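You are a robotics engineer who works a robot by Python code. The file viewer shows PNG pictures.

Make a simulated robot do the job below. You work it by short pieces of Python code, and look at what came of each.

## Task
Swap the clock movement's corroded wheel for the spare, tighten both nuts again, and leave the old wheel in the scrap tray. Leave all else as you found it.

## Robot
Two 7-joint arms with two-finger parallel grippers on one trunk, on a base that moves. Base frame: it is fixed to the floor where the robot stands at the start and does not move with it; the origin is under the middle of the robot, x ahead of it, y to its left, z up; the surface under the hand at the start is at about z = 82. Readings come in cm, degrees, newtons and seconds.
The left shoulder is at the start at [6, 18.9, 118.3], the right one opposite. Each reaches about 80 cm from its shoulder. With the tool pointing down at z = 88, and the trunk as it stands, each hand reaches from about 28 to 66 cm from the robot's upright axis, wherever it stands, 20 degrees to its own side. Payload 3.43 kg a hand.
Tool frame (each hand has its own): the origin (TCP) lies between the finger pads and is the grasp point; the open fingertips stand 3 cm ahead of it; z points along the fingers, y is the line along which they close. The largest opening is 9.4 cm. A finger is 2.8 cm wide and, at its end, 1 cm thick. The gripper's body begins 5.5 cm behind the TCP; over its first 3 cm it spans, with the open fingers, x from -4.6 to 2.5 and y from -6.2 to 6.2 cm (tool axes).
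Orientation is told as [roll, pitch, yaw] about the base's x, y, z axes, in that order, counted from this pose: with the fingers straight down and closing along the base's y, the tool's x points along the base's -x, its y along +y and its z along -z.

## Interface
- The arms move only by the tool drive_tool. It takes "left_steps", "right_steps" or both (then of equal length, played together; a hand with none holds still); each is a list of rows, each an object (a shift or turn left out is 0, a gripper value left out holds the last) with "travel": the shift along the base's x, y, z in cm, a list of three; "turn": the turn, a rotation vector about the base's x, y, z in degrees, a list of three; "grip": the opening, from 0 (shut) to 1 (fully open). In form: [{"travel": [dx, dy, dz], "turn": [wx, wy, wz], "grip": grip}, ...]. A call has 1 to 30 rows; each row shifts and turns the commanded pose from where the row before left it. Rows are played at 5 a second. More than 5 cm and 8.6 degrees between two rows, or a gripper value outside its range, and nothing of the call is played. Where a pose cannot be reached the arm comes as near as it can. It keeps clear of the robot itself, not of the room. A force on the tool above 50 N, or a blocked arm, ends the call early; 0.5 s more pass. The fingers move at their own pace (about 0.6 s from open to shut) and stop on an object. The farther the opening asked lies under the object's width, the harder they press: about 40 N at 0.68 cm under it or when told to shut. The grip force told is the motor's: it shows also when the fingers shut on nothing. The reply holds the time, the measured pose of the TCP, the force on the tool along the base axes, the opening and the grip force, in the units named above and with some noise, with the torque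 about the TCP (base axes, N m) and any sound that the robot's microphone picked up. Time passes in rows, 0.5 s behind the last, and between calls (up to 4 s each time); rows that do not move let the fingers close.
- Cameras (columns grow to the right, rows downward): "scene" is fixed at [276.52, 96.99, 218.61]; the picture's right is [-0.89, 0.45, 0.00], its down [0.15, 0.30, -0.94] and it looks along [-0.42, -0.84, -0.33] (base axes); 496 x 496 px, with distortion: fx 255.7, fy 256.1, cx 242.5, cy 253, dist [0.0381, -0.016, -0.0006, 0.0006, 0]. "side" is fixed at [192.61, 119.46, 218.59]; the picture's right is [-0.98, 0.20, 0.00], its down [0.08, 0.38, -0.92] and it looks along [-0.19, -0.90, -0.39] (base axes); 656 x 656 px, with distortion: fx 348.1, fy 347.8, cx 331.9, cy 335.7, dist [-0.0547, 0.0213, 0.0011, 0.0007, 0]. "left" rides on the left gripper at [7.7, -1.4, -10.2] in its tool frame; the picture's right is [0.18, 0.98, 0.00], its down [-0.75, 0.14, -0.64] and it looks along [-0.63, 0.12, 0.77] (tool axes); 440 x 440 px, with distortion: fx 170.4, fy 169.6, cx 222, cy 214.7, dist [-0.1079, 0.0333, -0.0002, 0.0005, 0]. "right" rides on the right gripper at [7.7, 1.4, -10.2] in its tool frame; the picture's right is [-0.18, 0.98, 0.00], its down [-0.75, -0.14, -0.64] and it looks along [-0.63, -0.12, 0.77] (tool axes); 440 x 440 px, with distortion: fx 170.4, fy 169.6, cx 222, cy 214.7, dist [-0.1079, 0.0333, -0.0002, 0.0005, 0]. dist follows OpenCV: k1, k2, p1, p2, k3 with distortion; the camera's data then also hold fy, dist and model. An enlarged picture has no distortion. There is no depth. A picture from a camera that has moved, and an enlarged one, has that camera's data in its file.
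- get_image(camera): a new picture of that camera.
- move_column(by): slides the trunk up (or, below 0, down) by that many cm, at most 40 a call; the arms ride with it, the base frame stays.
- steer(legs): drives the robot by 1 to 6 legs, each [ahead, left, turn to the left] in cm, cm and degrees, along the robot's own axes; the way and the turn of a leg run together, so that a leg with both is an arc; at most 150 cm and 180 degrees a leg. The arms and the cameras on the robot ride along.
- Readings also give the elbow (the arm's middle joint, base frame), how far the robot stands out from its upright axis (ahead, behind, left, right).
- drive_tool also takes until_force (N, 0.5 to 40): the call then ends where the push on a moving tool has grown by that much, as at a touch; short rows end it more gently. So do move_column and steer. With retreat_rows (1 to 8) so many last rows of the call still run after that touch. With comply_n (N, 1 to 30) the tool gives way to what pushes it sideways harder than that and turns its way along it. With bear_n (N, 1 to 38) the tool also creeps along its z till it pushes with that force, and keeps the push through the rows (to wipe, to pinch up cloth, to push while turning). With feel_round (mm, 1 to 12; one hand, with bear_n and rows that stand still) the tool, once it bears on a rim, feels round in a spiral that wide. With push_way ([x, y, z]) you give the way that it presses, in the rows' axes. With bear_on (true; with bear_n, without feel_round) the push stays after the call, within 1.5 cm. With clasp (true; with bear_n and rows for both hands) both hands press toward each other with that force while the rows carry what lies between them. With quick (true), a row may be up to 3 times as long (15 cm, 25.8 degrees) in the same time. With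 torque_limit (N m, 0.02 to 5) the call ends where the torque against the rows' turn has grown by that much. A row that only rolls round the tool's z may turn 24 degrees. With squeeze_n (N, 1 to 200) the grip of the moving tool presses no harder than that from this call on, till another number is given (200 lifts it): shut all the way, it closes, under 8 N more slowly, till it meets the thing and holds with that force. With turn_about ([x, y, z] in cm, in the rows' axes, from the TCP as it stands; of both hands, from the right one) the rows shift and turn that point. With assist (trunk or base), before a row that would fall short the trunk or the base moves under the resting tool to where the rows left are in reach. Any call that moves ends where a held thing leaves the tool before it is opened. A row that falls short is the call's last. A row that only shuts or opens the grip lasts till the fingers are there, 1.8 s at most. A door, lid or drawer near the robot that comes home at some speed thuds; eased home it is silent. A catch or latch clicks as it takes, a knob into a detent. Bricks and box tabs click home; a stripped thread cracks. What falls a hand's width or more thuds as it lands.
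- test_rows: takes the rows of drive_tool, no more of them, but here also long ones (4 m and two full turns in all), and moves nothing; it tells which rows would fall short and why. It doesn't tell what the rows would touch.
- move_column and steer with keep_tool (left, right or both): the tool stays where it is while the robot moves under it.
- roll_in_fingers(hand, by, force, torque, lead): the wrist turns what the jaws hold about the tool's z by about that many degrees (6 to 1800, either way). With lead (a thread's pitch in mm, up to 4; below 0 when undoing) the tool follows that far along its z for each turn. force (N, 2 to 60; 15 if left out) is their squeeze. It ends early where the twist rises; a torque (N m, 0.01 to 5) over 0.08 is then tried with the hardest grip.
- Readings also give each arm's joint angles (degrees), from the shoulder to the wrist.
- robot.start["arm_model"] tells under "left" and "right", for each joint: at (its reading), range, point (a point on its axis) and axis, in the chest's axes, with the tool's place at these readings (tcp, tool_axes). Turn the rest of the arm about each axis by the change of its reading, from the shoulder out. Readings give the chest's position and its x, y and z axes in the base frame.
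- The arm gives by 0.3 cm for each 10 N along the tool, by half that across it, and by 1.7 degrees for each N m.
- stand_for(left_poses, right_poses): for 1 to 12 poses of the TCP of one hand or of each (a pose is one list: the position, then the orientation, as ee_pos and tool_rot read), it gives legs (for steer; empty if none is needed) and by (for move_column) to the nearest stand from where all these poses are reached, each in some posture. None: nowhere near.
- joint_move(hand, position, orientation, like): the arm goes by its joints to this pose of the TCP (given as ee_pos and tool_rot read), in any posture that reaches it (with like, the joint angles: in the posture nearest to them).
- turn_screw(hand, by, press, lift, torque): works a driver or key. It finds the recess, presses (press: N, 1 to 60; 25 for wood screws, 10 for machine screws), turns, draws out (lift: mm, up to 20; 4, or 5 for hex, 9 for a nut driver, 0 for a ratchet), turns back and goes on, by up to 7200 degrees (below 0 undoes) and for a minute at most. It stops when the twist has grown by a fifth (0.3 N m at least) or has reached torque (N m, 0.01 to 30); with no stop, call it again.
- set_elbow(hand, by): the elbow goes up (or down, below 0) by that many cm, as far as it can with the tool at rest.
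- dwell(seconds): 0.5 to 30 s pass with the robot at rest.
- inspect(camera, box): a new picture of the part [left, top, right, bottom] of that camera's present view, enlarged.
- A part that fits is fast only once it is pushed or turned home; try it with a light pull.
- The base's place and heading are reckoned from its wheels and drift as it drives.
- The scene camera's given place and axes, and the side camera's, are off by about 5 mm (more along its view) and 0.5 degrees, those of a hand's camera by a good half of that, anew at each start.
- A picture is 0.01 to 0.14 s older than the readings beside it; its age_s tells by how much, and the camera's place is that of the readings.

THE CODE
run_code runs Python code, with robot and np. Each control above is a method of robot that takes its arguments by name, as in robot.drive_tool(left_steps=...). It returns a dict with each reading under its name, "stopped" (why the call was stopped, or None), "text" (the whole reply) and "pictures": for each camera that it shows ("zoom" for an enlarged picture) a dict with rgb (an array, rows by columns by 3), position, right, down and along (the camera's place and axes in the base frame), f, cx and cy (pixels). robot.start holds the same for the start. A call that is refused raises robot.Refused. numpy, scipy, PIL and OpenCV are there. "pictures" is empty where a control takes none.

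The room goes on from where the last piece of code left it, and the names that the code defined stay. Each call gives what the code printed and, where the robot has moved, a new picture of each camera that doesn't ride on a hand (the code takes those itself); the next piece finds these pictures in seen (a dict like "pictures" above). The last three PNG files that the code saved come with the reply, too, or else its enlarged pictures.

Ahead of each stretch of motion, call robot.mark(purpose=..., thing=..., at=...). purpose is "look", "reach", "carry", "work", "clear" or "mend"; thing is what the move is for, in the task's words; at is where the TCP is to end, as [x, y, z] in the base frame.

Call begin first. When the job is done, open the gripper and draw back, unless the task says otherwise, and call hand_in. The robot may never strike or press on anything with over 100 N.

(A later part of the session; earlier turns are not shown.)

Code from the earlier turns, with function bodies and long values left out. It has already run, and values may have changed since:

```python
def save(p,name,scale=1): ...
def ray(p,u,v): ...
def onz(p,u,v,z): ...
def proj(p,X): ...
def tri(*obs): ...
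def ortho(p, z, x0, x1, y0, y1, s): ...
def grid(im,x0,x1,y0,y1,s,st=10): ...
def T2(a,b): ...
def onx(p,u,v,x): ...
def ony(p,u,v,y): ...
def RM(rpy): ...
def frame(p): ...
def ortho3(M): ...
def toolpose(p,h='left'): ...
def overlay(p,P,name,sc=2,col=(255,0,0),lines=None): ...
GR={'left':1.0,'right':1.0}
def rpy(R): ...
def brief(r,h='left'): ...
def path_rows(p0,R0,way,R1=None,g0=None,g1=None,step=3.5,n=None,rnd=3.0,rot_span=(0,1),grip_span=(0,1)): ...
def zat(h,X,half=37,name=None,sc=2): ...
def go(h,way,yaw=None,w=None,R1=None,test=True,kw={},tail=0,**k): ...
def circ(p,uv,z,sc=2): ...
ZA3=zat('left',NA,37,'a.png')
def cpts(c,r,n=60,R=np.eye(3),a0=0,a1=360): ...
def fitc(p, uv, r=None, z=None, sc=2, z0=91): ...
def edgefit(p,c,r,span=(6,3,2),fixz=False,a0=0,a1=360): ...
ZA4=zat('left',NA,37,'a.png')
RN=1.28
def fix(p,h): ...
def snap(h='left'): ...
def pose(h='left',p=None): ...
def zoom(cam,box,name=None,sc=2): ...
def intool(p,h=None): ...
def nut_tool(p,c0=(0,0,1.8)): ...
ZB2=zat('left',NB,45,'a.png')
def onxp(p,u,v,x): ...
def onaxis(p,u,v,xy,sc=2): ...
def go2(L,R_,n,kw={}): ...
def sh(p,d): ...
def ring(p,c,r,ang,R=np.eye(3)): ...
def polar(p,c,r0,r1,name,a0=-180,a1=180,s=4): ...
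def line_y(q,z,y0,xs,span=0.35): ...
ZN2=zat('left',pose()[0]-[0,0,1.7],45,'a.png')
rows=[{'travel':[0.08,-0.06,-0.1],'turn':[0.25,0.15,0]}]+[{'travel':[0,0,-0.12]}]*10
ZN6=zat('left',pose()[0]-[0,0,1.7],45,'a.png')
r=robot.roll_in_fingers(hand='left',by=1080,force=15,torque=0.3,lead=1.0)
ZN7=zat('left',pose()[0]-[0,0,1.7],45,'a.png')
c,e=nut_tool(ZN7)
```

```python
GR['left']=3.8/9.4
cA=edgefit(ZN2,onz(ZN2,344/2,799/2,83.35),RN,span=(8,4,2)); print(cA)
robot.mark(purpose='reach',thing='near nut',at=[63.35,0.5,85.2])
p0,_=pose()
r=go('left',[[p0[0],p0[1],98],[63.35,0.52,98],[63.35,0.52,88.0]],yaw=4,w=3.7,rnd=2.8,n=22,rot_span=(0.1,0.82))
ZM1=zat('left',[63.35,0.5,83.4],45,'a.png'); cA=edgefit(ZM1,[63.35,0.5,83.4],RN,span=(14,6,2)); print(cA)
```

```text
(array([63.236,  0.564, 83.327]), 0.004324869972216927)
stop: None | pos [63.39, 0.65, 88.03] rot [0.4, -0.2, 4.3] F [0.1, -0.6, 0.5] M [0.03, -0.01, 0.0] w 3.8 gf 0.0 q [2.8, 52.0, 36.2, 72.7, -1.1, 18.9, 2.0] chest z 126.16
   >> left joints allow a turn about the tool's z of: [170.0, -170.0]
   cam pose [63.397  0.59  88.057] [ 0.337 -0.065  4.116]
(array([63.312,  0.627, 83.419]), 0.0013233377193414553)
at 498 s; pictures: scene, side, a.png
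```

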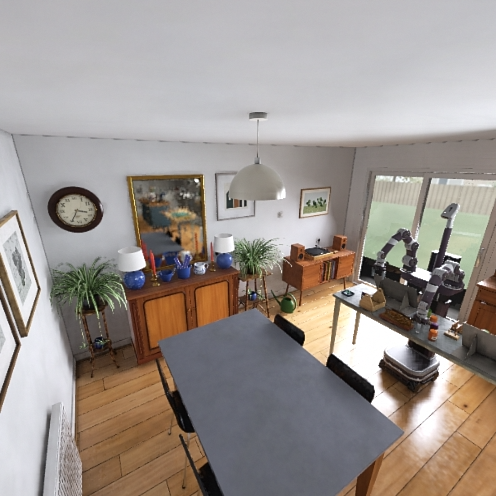

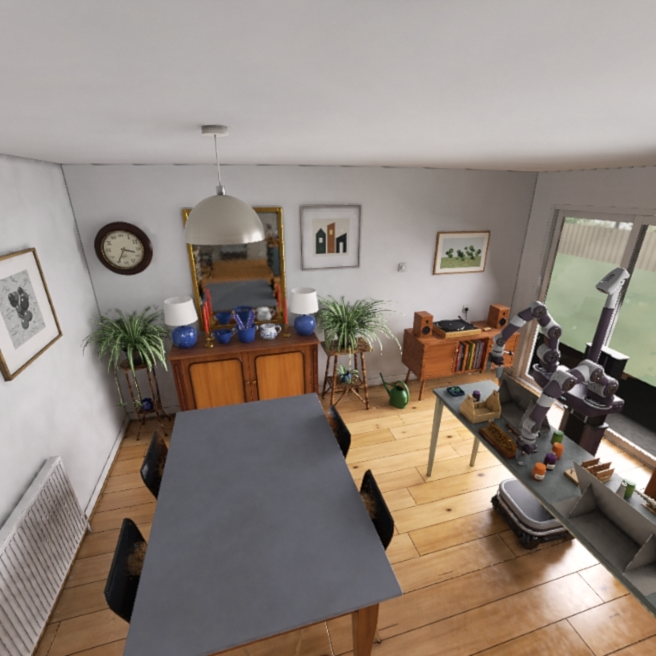

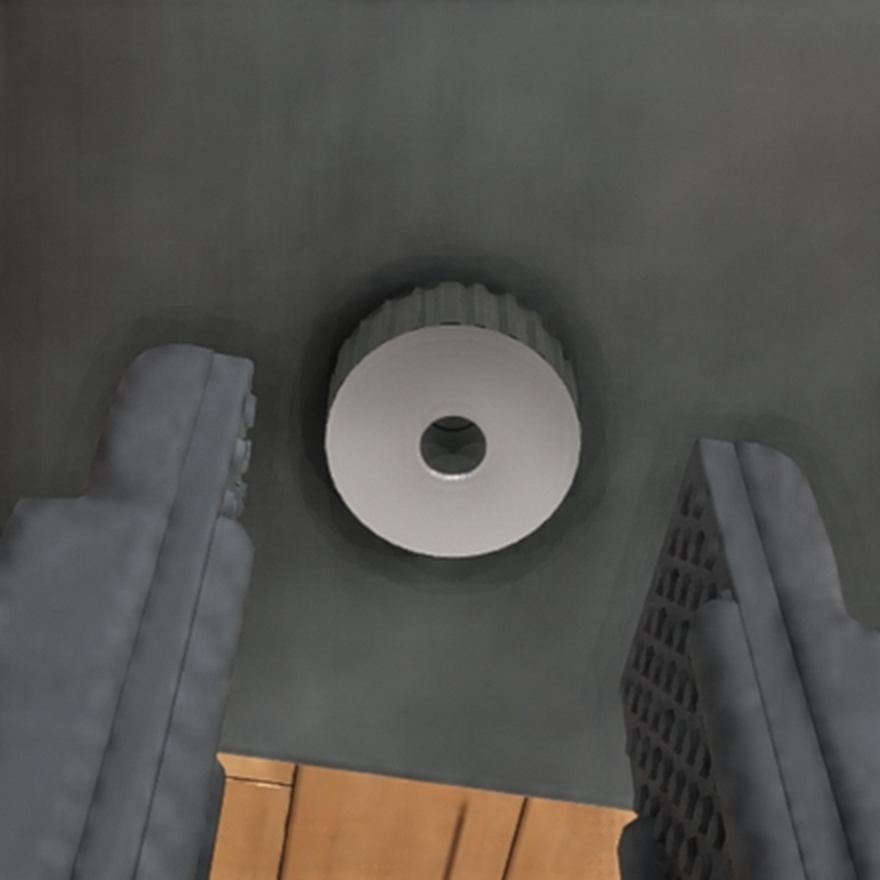

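```python
c=cA[0]
r=go('left',[[c[0],c[1],c[2]+1.84]],yaw=4,n=4)
ZM2b=zat('left',pose()[0]-[0,0,1.7],45); c,e=nut_tool(ZM2b); print(c,e)
assert np.linalg.norm(c[:2])<0.25 and 1.55<c[2]<2.1
d=ZM2b['R']@[c[0],c[1],0] if np.linalg.norm(c[:2])>0.08 else np.zeros(3)
r=robot.drive_tool(left_steps=[{'travel':[d[0],d[1],0],'grip':0.0},{},{}]); GR['left']=0; brief(r)
robot.mark(purpose='carry',thing='near nut',at=[62.42,-7.5,94.1])
p0,_=pose()
r=go('left',[[p0[0],p0[1],98.3],[62.42,-7.5,98.3],[62.42,-7.5,97.7]],yaw=4,rnd=3,n=12)
ZM3=zoom('left',[130,115,260,215],'a.png')
ZM3b=zat('left',pose()[0]-[0,0,1.7],45); print(nut_tool(ZM3b))
```

```text
stop: None | pos [63.32, 0.63, 85.35] rot [-0.1, 0.2, 4.3] F [0.6, -0.3, -0.1] M [0.0, 0.03, -0.02] w 3.8 gf 0.0 q [3.1, 57.2, 35.7, 69.1, 0.2, 18.1, 0.5] chest z 126.16
   >> left joints allow a turn about the tool's z of: [170.0, -170.0]
   cam pose [63.228  0.484 85.4  ] [-0.048  0.215  4.237]
[0.001 0.031 1.905] 0.0035774147545608592
stop: None | pos [63.32, 0.66, 85.33] rot [-0.2, 0.0, 4.1] F [-0.3, 0.0, -0.1] M [0.01, -0.01, -0.02] w 2.37 gf 39.8 q [3.2, 57.1, 35.9, 69.2, 0.6, 17.7, 0.0] chest z 126.16
   >> left joints allow a turn about the tool's z of: [170.0, -170.0]
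stop: None | pos [62.47, -7.44, 97.58] rot [-0.2, 0.0, 4.1] F [-0.3, 0.5, 0.3] M [-0.01, 0.01, -0.01] w 2.37 gf 40.0 q [-8.3, 35.4, 35.3, 83.9, 0.4, 25.2, 11.7] chest z 126.16
   >> left joints allow a turn about the tool's z of: [180.0, -160.0]
   cam pose [62.503 -7.536 97.739] [-0.066 -0.15   4.224]
(array([ 0.051, -0.011,  1.8  ]), 0.008587395231803189)
at 503 s; pictures: scene, side, a.png
```

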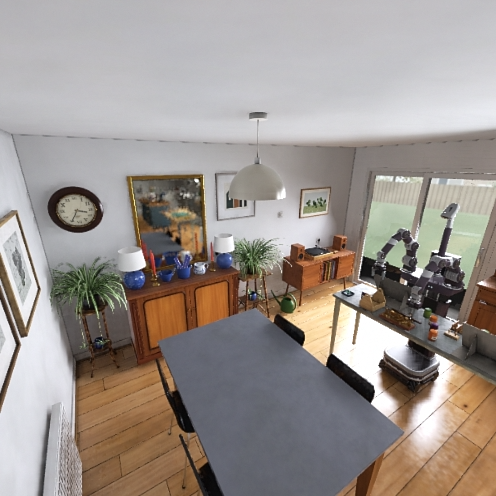

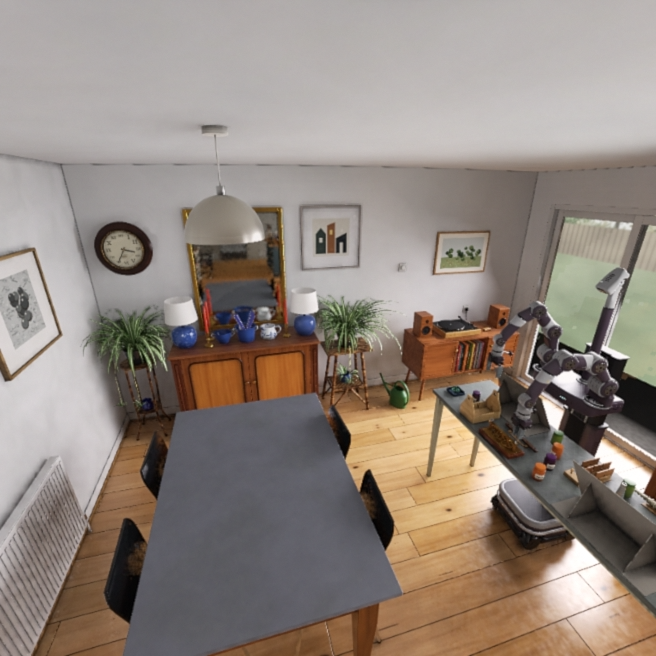

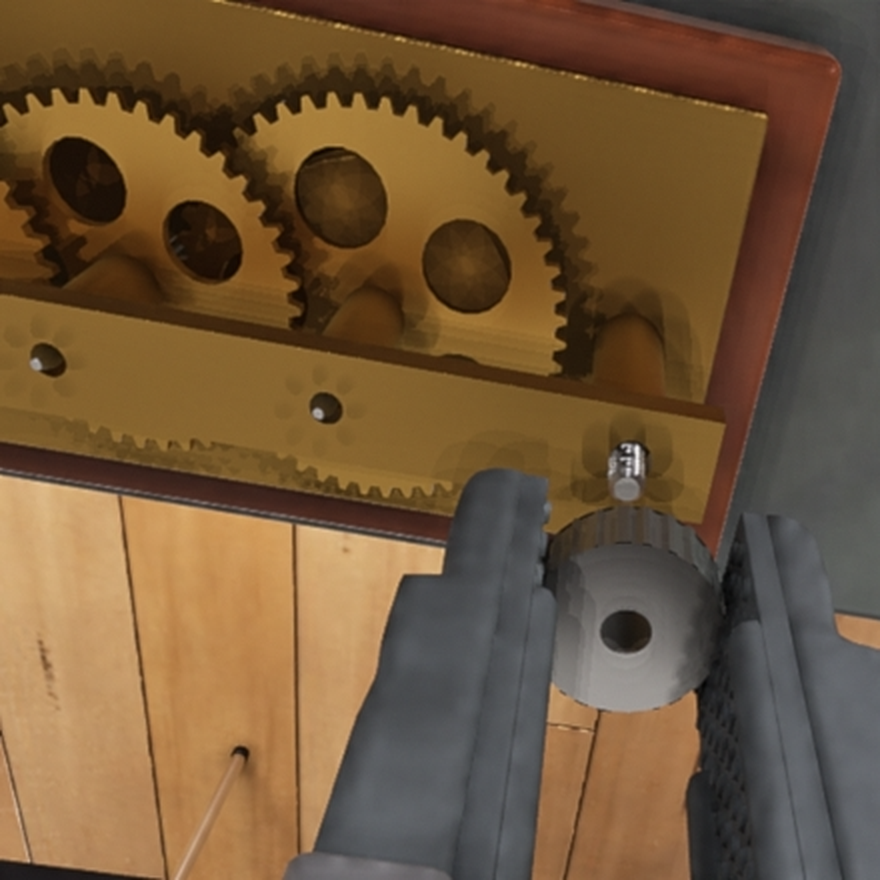

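```python
T=ZM3['T']; nb=ZM3['R']@[0.03,0,3.25]
for dz in (6.9,7.05,7.2):
    P=[onz(ZM3,u/2,v/2,T[2]-dz) for u,v in ((36,364),(319,413))]; s=onz(ZM3,627.5/2,488/2,T[2]-dz+0.75)
    print(dz,np.linalg.norm(P[0]-P[1]),np.linalg.norm((s-P[1])[:2]),'stud',s-T-nb,'line',np.degrees(np.arctan2(*(s-P[1])[[1,0]])),np.degrees(np.arctan2(*(P[1]-P[0])[[1,0]])))
```

```text
6.9 4.32172484244385 5.012674961676422 stud [ 0.027  0.007 -2.9  ] line 94.20492351363922 94.52581086948895
7.05 4.359674617176553 5.057254228788713 stud [ 0.095  0.025 -3.05 ] line 94.17060228041873 94.52581086948892
7.2 4.397624391909263 5.101835278848133 stud [ 0.163  0.042 -3.2  ] line 94.13688084947105 94.52581086948898
at 503 s; pictures: none, as the robot has not moved
```

```python
rows=[{'travel':[0.03,0.01,-0.3]},{'travel':[0.03,0.01,-0.5]}]+[{'travel':[0,0,-z]} for z in (0.5,0.5,0.45,0.3,0.2)]+[{'travel':[0,0,-0.12]}]*11
r=robot.drive_tool(left_steps=rows,until_force=5); brief(r); print(pose()[0],rpy(pose()[1]))
ZM4=zoom('left',[130,125,260,225],'a.png')
```

```text
stop: stopped in row 15 (left hand): the force on the tool changed by as much as was asked; the commanded pose now lies on the row's line, as far along as the tool got | pos [62.39, -7.42, 94.19] rot [-0.1, 0.0, 4.1] F [-0.6, 0.6, -0.1] M [-0.01, 0.06, 0.0] w 2.37 gf 40.1 q [-8.3, 40.8, 36.2, 80.6, 0.4, 22.2, 11.7] chest z 126.17
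   >> left joints allow a turn about the tool's z of: [180.0, -160.0]
   >> stopped in row 15 (left hand): the force on the tool changed by as much as was asked; the commanded pose now lies on the row's line, as far along as the tool got
[62.352 -7.44  94.142] [-0.049 -0.022  4.19 ]
at 506 s; pictures: scene, side, a.png
```

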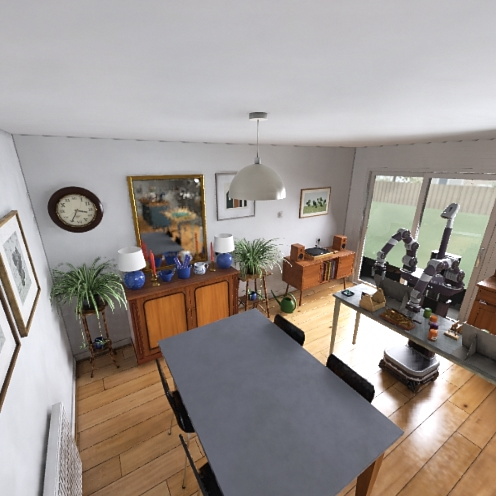

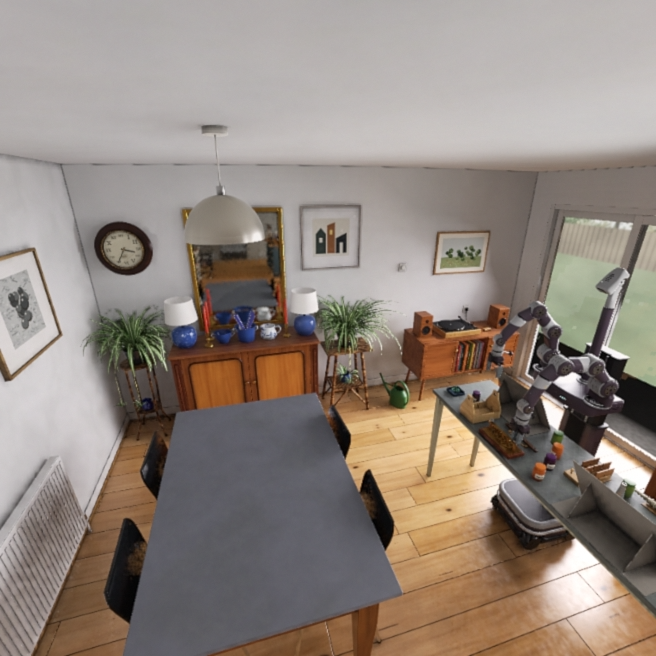

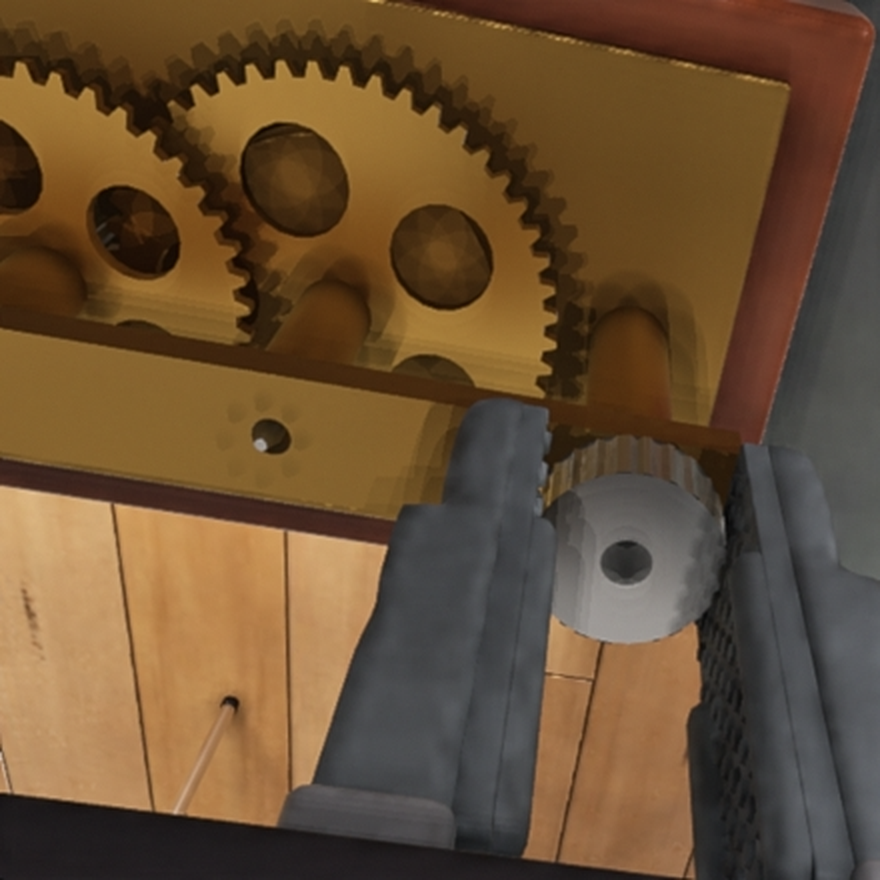

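```python
robot.mark(purpose='work',thing='near nut',at=[62.4,-7.45,93.7])
for i in range(2):
    r=robot.roll_in_fingers(hand='left',by=1080,force=15,torque=0.3,lead=1.0); brief(r)
    ZM5=zat('left',pose()[0]-[0,0,1.7],45,'a.png'); c,e=nut_tool(ZM5); print(c,e,ZM5['T']+ZM5['R']@c)
    if r['stopped'] or not 1.5<c[2]<2.2 or np.linalg.norm(c[:2])>0.3: break
ZR14=zat('right',[63.3,-17,91],70,'b.png')
```

```text
stop: None | pos [62.46, -7.46, 93.94] rot [0.4, 0.1, -156.9] F [-0.7, -0.5, -0.8] M [0.0, 0.02, 0.0] w 3.83 gf 0.0 q [-8.2, 41.3, 36.2, 80.6, 1.0, 21.6, -150.1] chest z 126.16
   >> fingers rolled: 1060.0
   >> strokes: 7
[ 0.067 -0.015  1.782] 0.00551486483785435 [62.626 -7.45  92.148]
stop: None | pos [62.44, -7.48, 93.93] rot [0.1, -0.7, -157.7] F [-0.7, 0.2, 0.6] M [0.03, 0.0, 0.03] w 3.83 gf 0.0 q [-8.1, 41.0, 37.3, 79.1, 1.3, 22.9, -151.2] chest z 126.16
   >> fingers rolled: 900.0
   >> strokes: 6
[ 0.087 -0.01   1.939] 0.0058233615071399125 [62.551 -7.423 91.885]
at 628 s; pictures: scene, side, a.png, b.png
```

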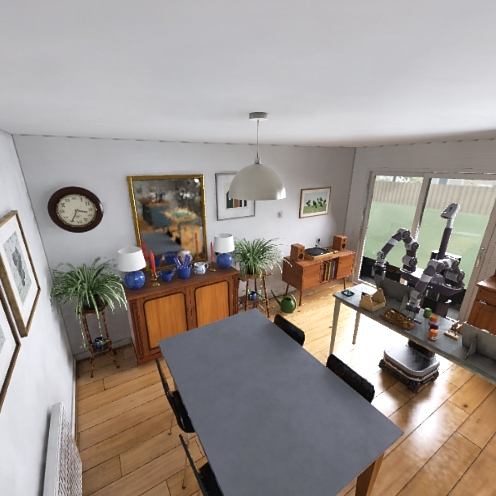

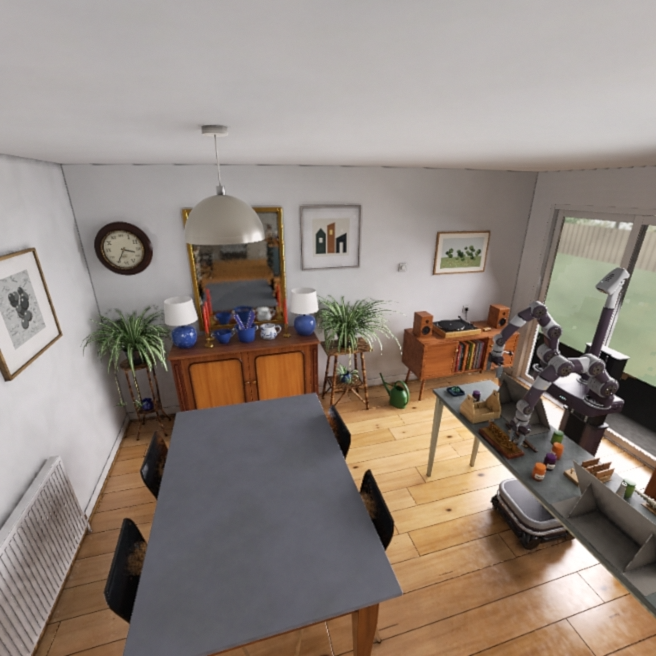

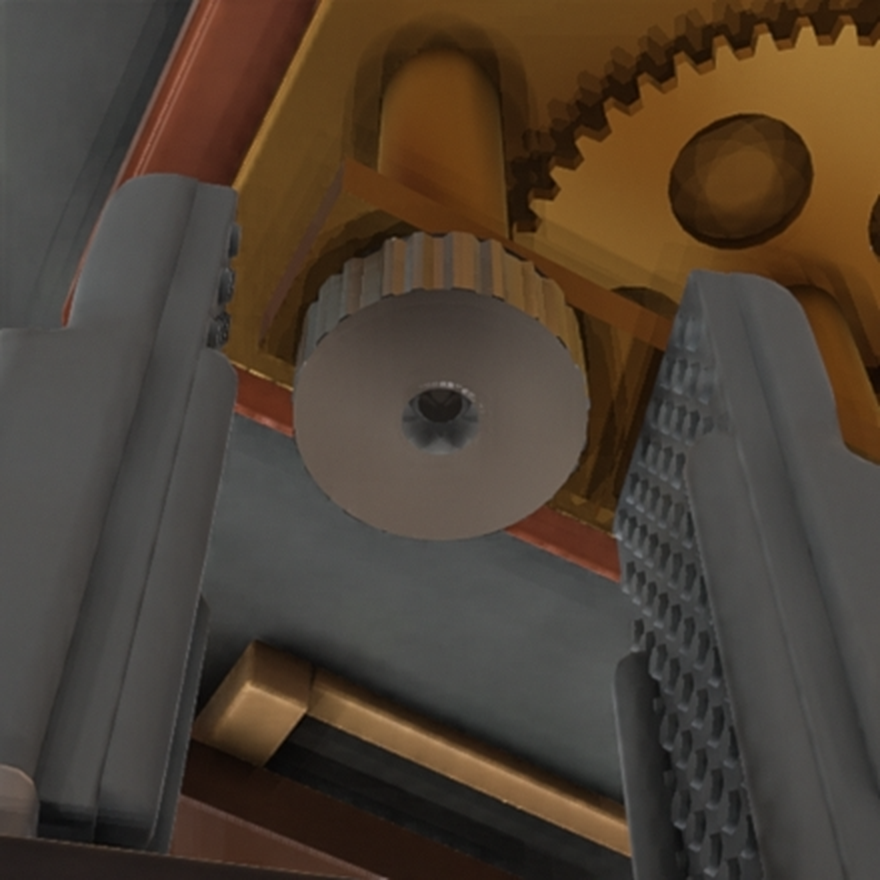

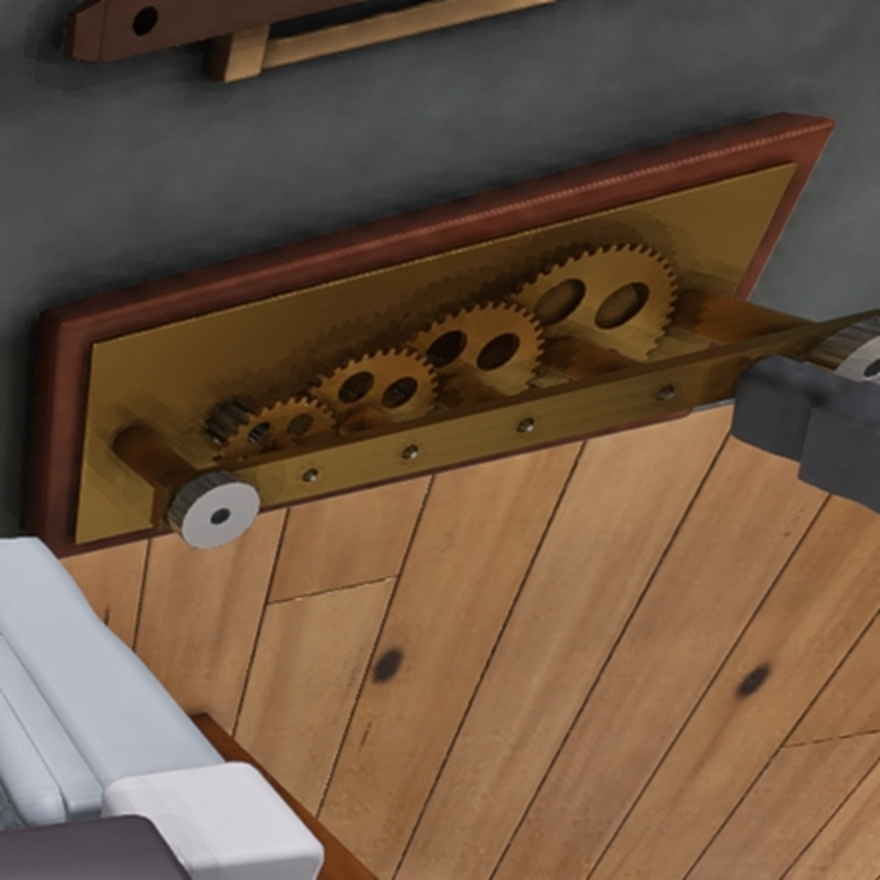

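```python
def nut_h(p,edge,zb):
    A,B=[onz(p,u/2,v/2,zb) for u,v in edge]; c,e=edgefit(p,p['T']+p['R']@[0.05,0,1.85],RN,span=(10,5,2)); d=(B-A)[:2]/np.linalg.norm((B-A)[:2]); n=np.array([-d[1],d[0]])
    o=p['position']; u=(c-o); s=np.sign((c-A)[:2]@n); t=(s*0.9-(o-A)[:2]@n)/(u[:2]@n); X=o+t*u
    return X[2]-zb, c[2]-zb, t
for nm,p,edge in (('first',ZA3,((636,283),(250,217))),('+1 turn',ZA4,((664,283),(275,219))),('B first',ZB2,((286,252),(640,306))),('B 1080',ZN6,((602,274),(245,217))),('now',ZM5,((342,191),(665,351)))):
    zc=edgefit(p,p['T']+p['R']@[0.05,0,1.85],RN,span=(10,5,2))[0][2]
    print(nm,[np.round(nut_h(p,edge,zc-h),3) for h in (1.5,)])
save(ZM5,'a.png',3)
```

```text
first [array([1.45 , 1.5  , 1.004])]
+1 turn [array([1.54 , 1.5  , 0.997])]
B first [array([1.495, 1.5  , 1.   ])]
B 1080 [array([1.554, 1.5  , 0.995])]
now [array([1.41 , 1.5  , 1.007])]
at 628 s; pictures: a.png
```

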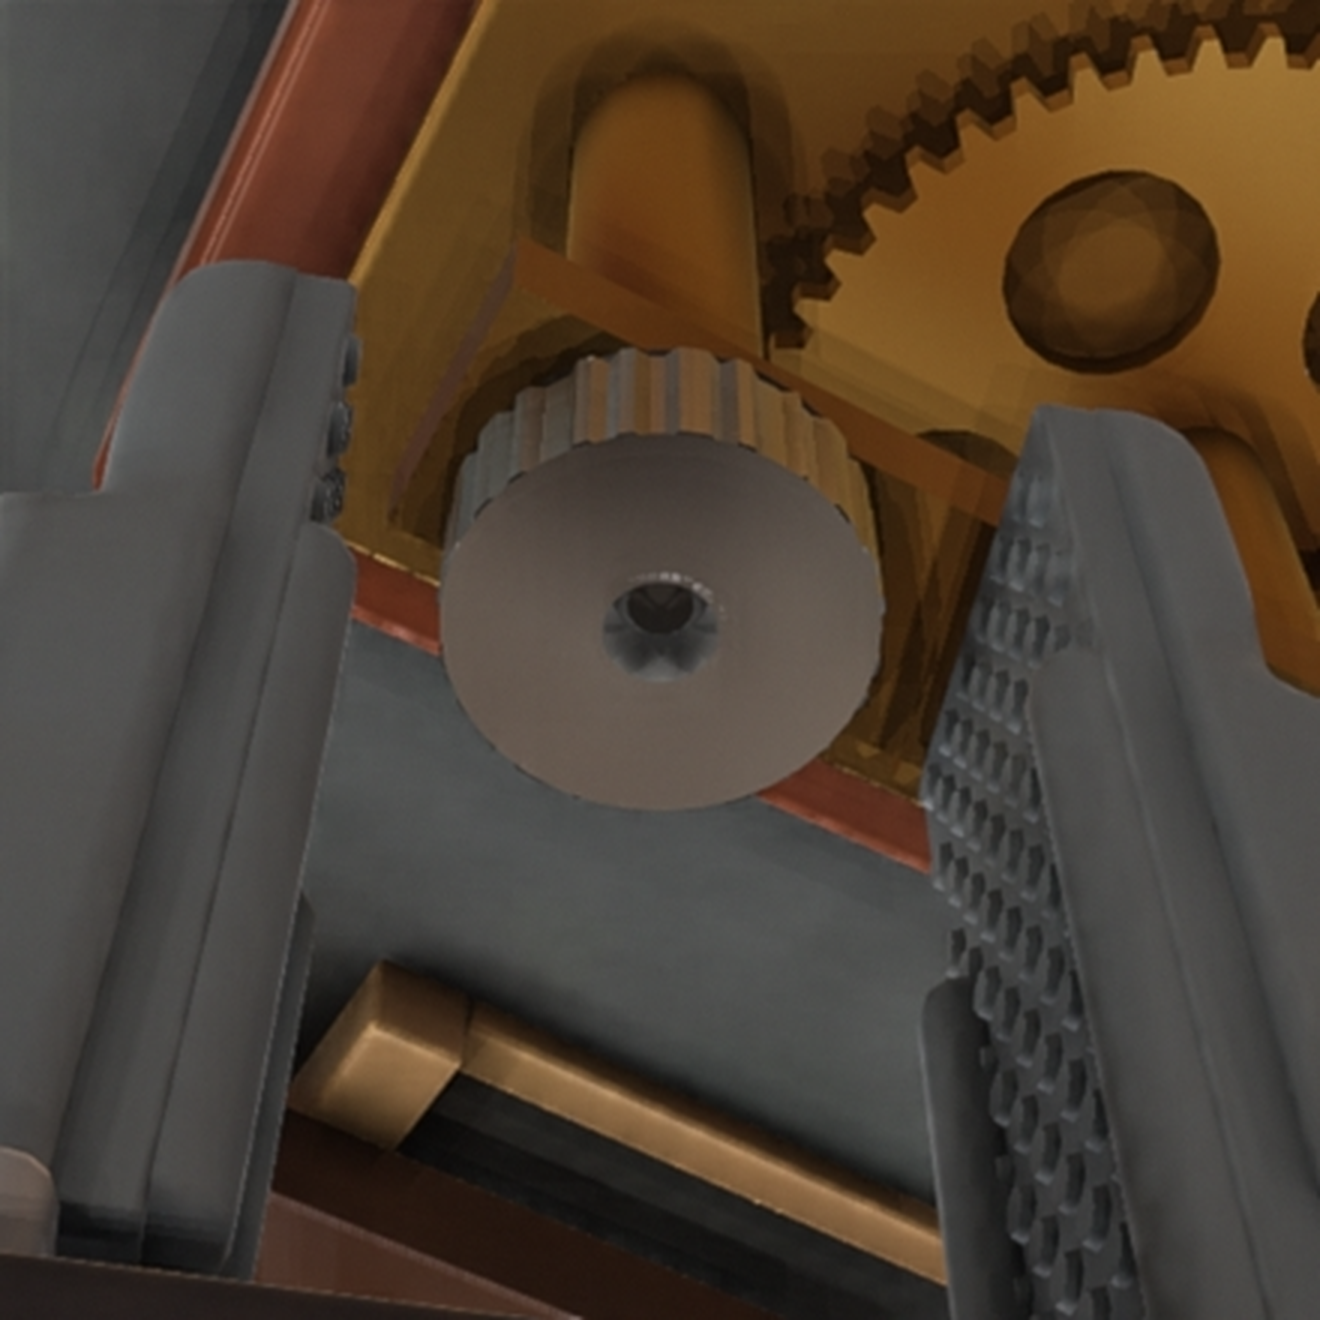

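```python
r=robot.roll_in_fingers(hand='left',by=360,force=25,torque=0.3,lead=1.0); brief(r)
ZM6=zat('left',pose()[0]-[0,0,1.7],45,'a.png'); c,e=nut_tool(ZM6); print(c,e,ZM6['T']+ZM6['R']@c)
ZR15=zat('right',[63.3,-17,91],70,'b.png')
```

```text
stop: the twist at the wrist rose to the torque asked for | pos [62.45, -7.47, 93.94] rot [0.0, 0.6, 10.4] F [0.4, 0.3, 0.1] M [-0.05, 0.02, -0.01] w 3.81 gf 0.0 q [-8.3, 41.8, 35.8, 80.0, 0.6, 22.9, 17.7] chest z 126.16
   >> fingers rolled: 1.0
   >> strokes: 2
   >> stopped: the twist at the wrist rose to the torque asked for
[ 0.015 -0.019  1.914] 0.004381275078948588 [62.405 -7.523 91.844]
at 647 s; pictures: scene, side, a.png, b.png
```

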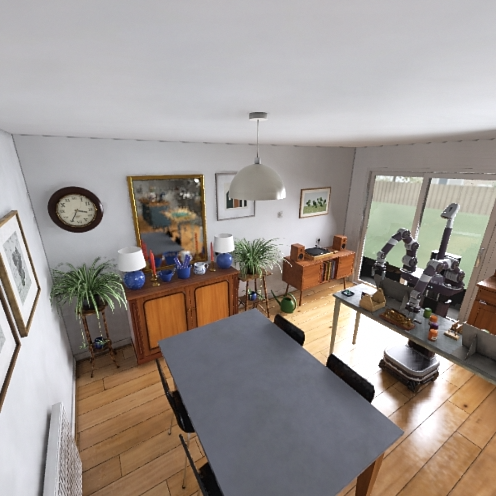

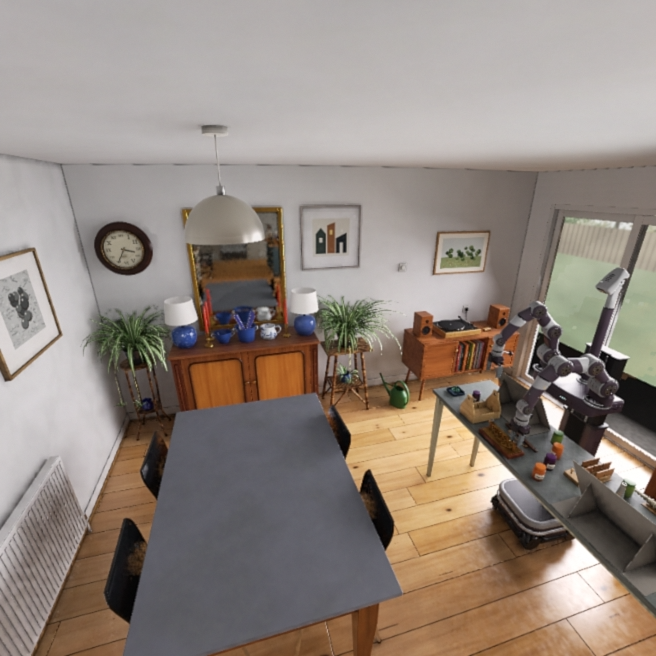

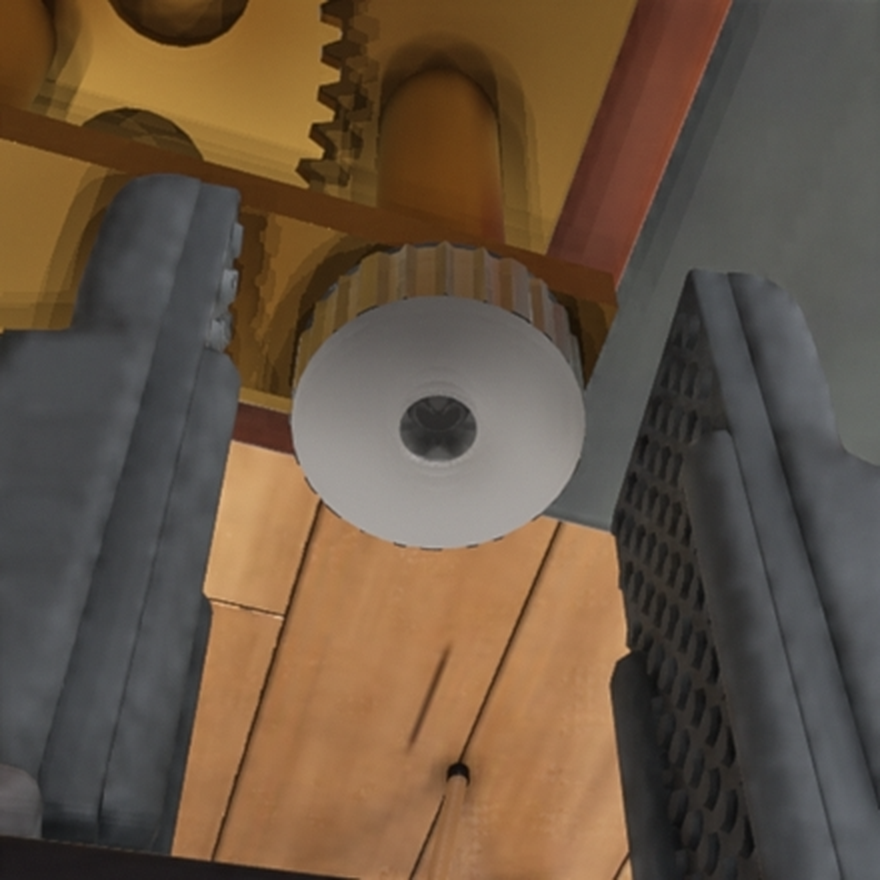

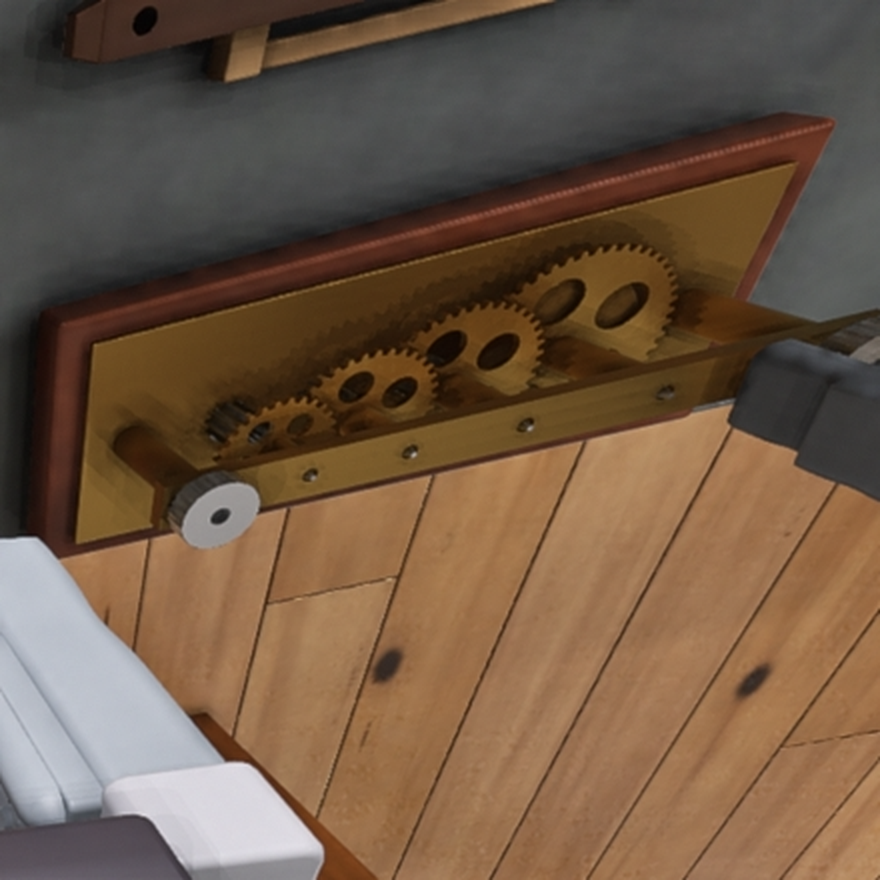

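```python
GR['left']=3.8/9.4
robot.mark(purpose='clear',thing='near nut',at=[60,-8,109])
p0,_=pose()
r=go('left',[[p0[0],p0[1],100],[60,-8,109]],yaw=2,w=9.4,grip_span=(0.3,1))
ZF=zat('left',[63,-17.5,88],80,'a.png')
zoom('side',[430,365,550,485],'b.png',1.5)
zoom('side',[478,418,528,468],'c.png',1.5)
print(r['text'])
```

```text
stop: None | pos [60.11, -8.04, 109.11] rot [0.0, 0.1, 2.1] F [0.5, -0.4, 0.1] M [-0.01, -0.01, 0.0] w 9.4 gf 0.0 q [-9.7, 17.3, 31.1, 95.0, -0.1, 36.4, 11.5] chest z 126.16
   >> left joints allow a turn about the tool's z of: [180.0, -160.0]
   cam pose [ 60.11   -8.004 109.117] [ 0.116 -0.031  2.056]
clock: 648.4
left_ee_pos: [60.11, -8.04, 109.11]
left_tool_rot: [0.0, 0.1, 2.1]
left_ft_force: [0.5, -0.4, 0.1]
left_moment: [-0.01, -0.01, 0.0]
left_gripper_width: 9.4
left_gripper_force: 0.0
left_joint angles: [-9.7, 17.3, 31.1, 95.0, -0.1, 36.4, 11.5]
left_elbow: [41.21, -4.91, 149.6]
right_ee_pos: [52.05, -49.72, 113.0]
right_tool_rot: [0.6, -0.1, -0.1]
right_ft_force: [-0.4, -0.1, -0.1]
right_moment: [-0.03, 0.0, -0.02]
right_gripper_width: 9.4
right_gripper_force: 0.1
right_joint angles: [20.0, 6.1, 24.1, 115.7, 1.1, 34.1, -20.4]
right_elbow: [34.69, -43.7, 154.48]
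left joints allow a turn about the tool's z of: [180.0, -160.0]
trunk travel left (down, up): [-83.5, 15.5]
robot x, y, heading: [16.71, -20.56, 0.2]
stands out: [48.2, 26.4, 26.4, 35.5]
chest position: [16.88, -20.88, 126.16]
chest axes: [[1.0, 0.0067, -0.0015], [-0.0067, 1.0, 0.0005], [0.0015, -0.0005, 1.0]]
at 648 s; pictures: scene, side, a.png, b.png, c.png
```

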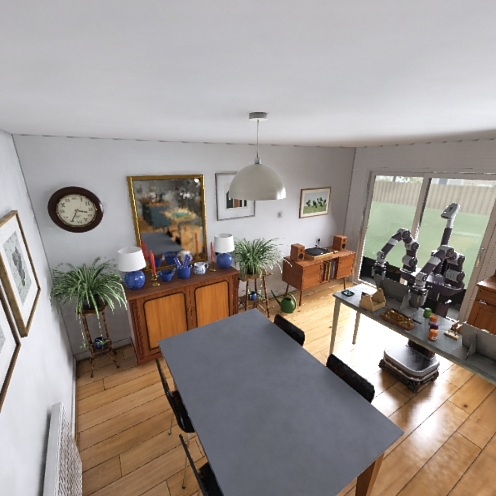

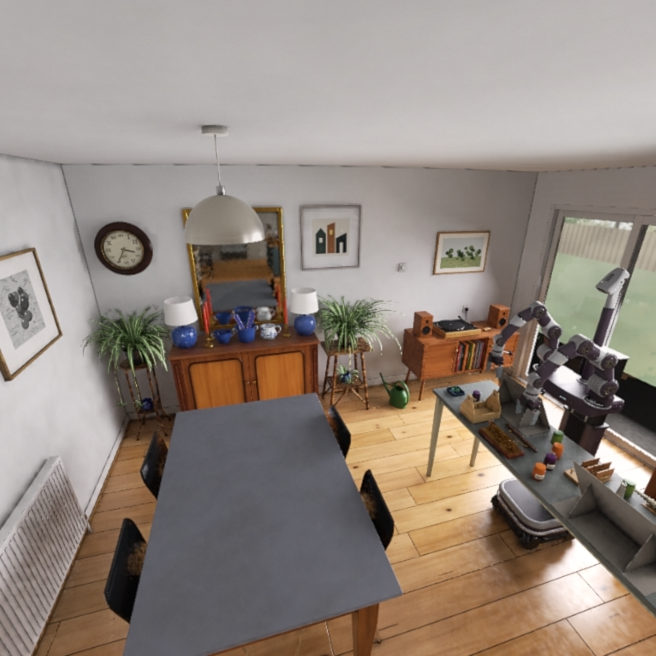

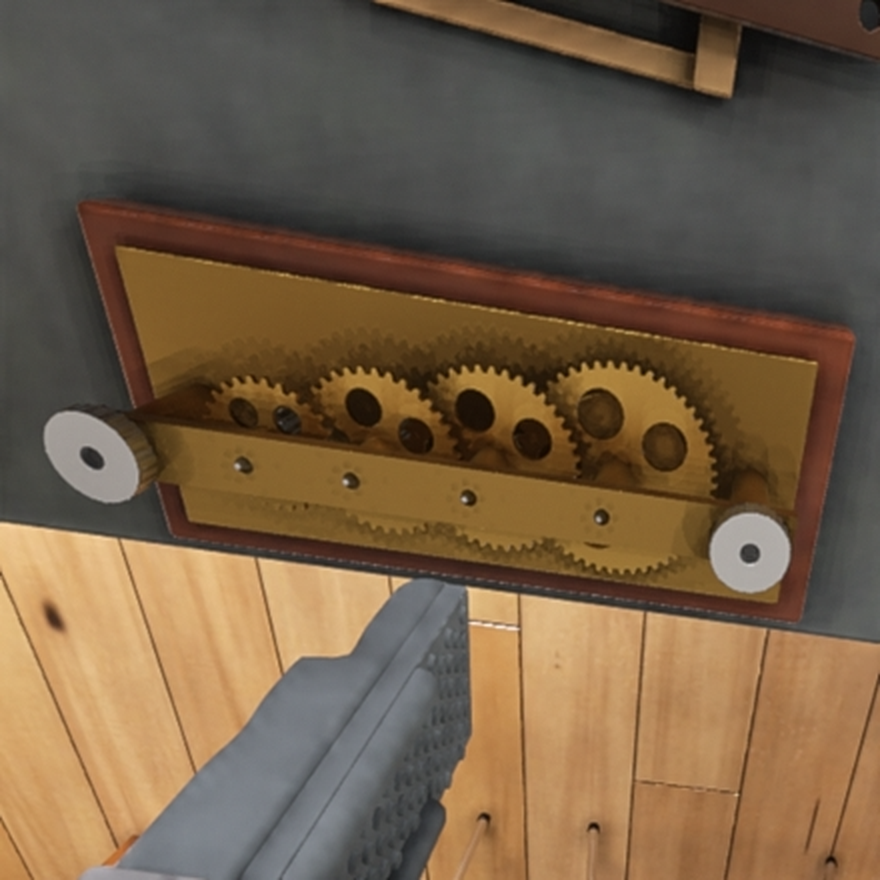

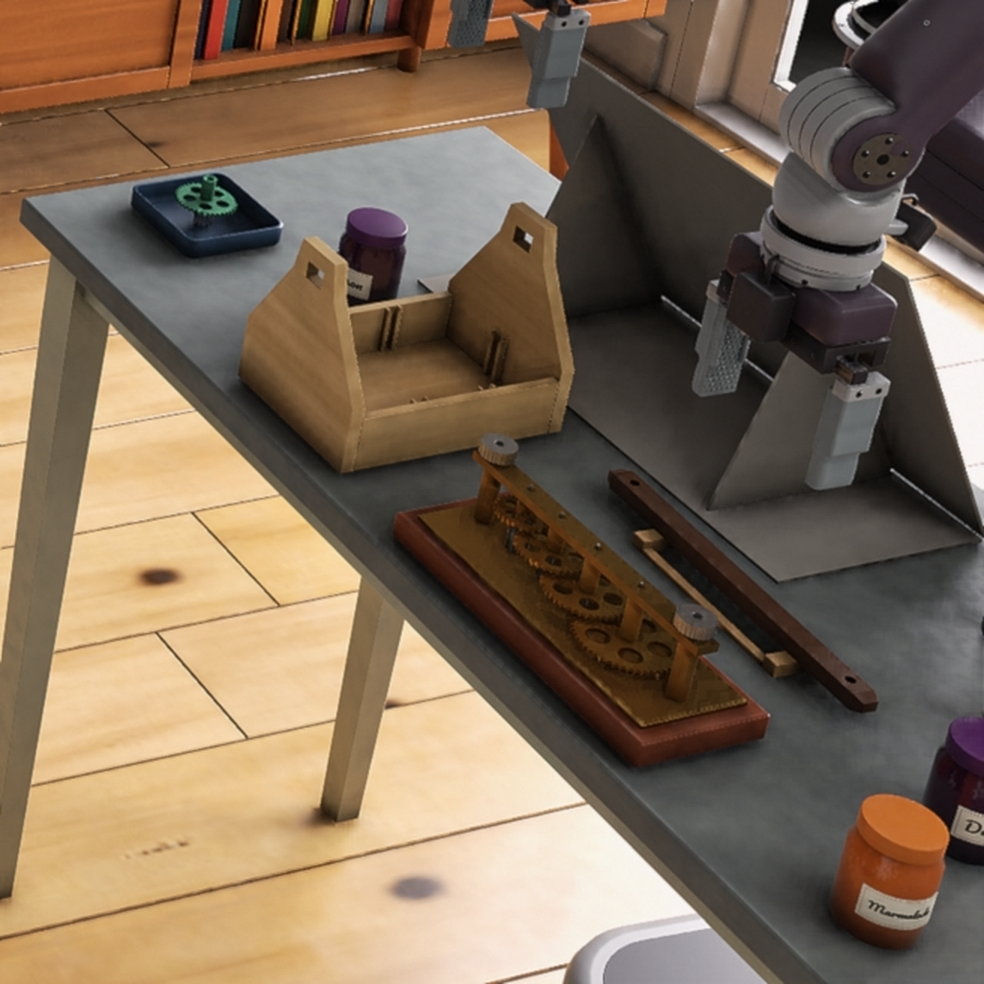

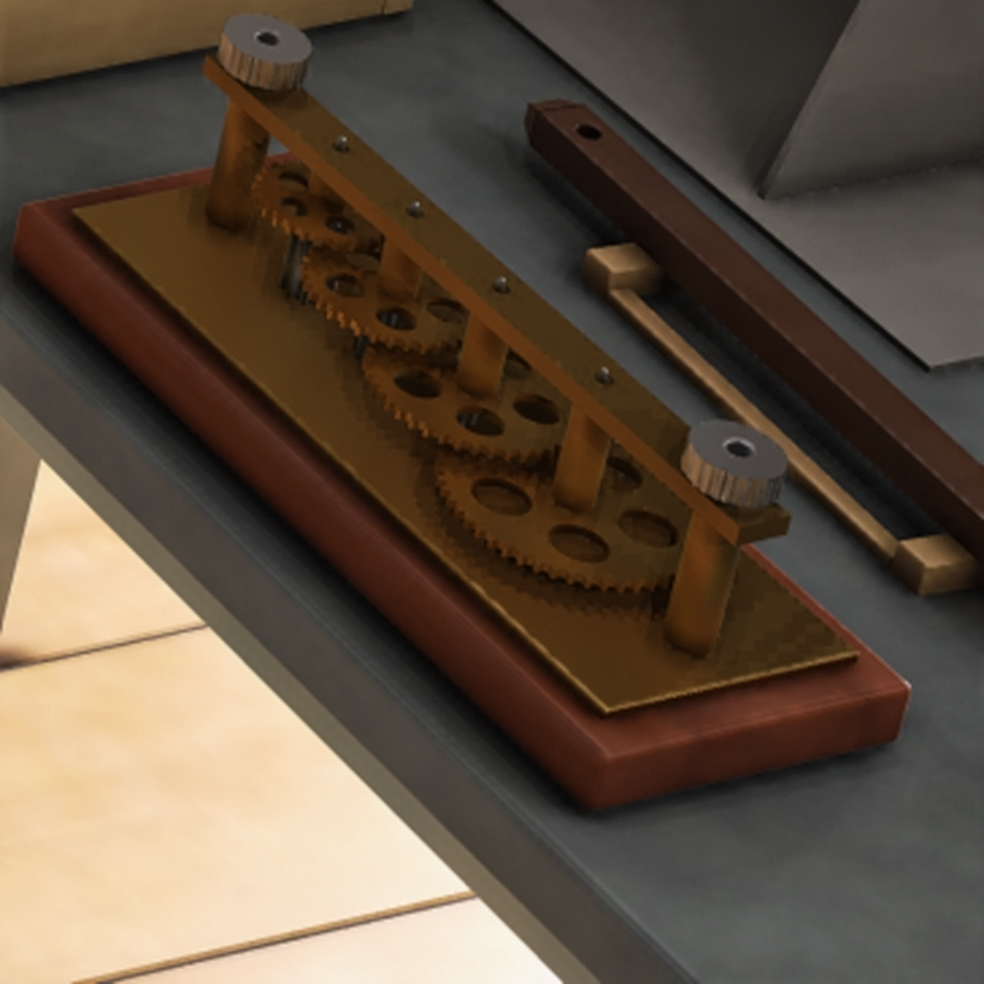

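Request:
hand_in()

```text
Handed in.
```

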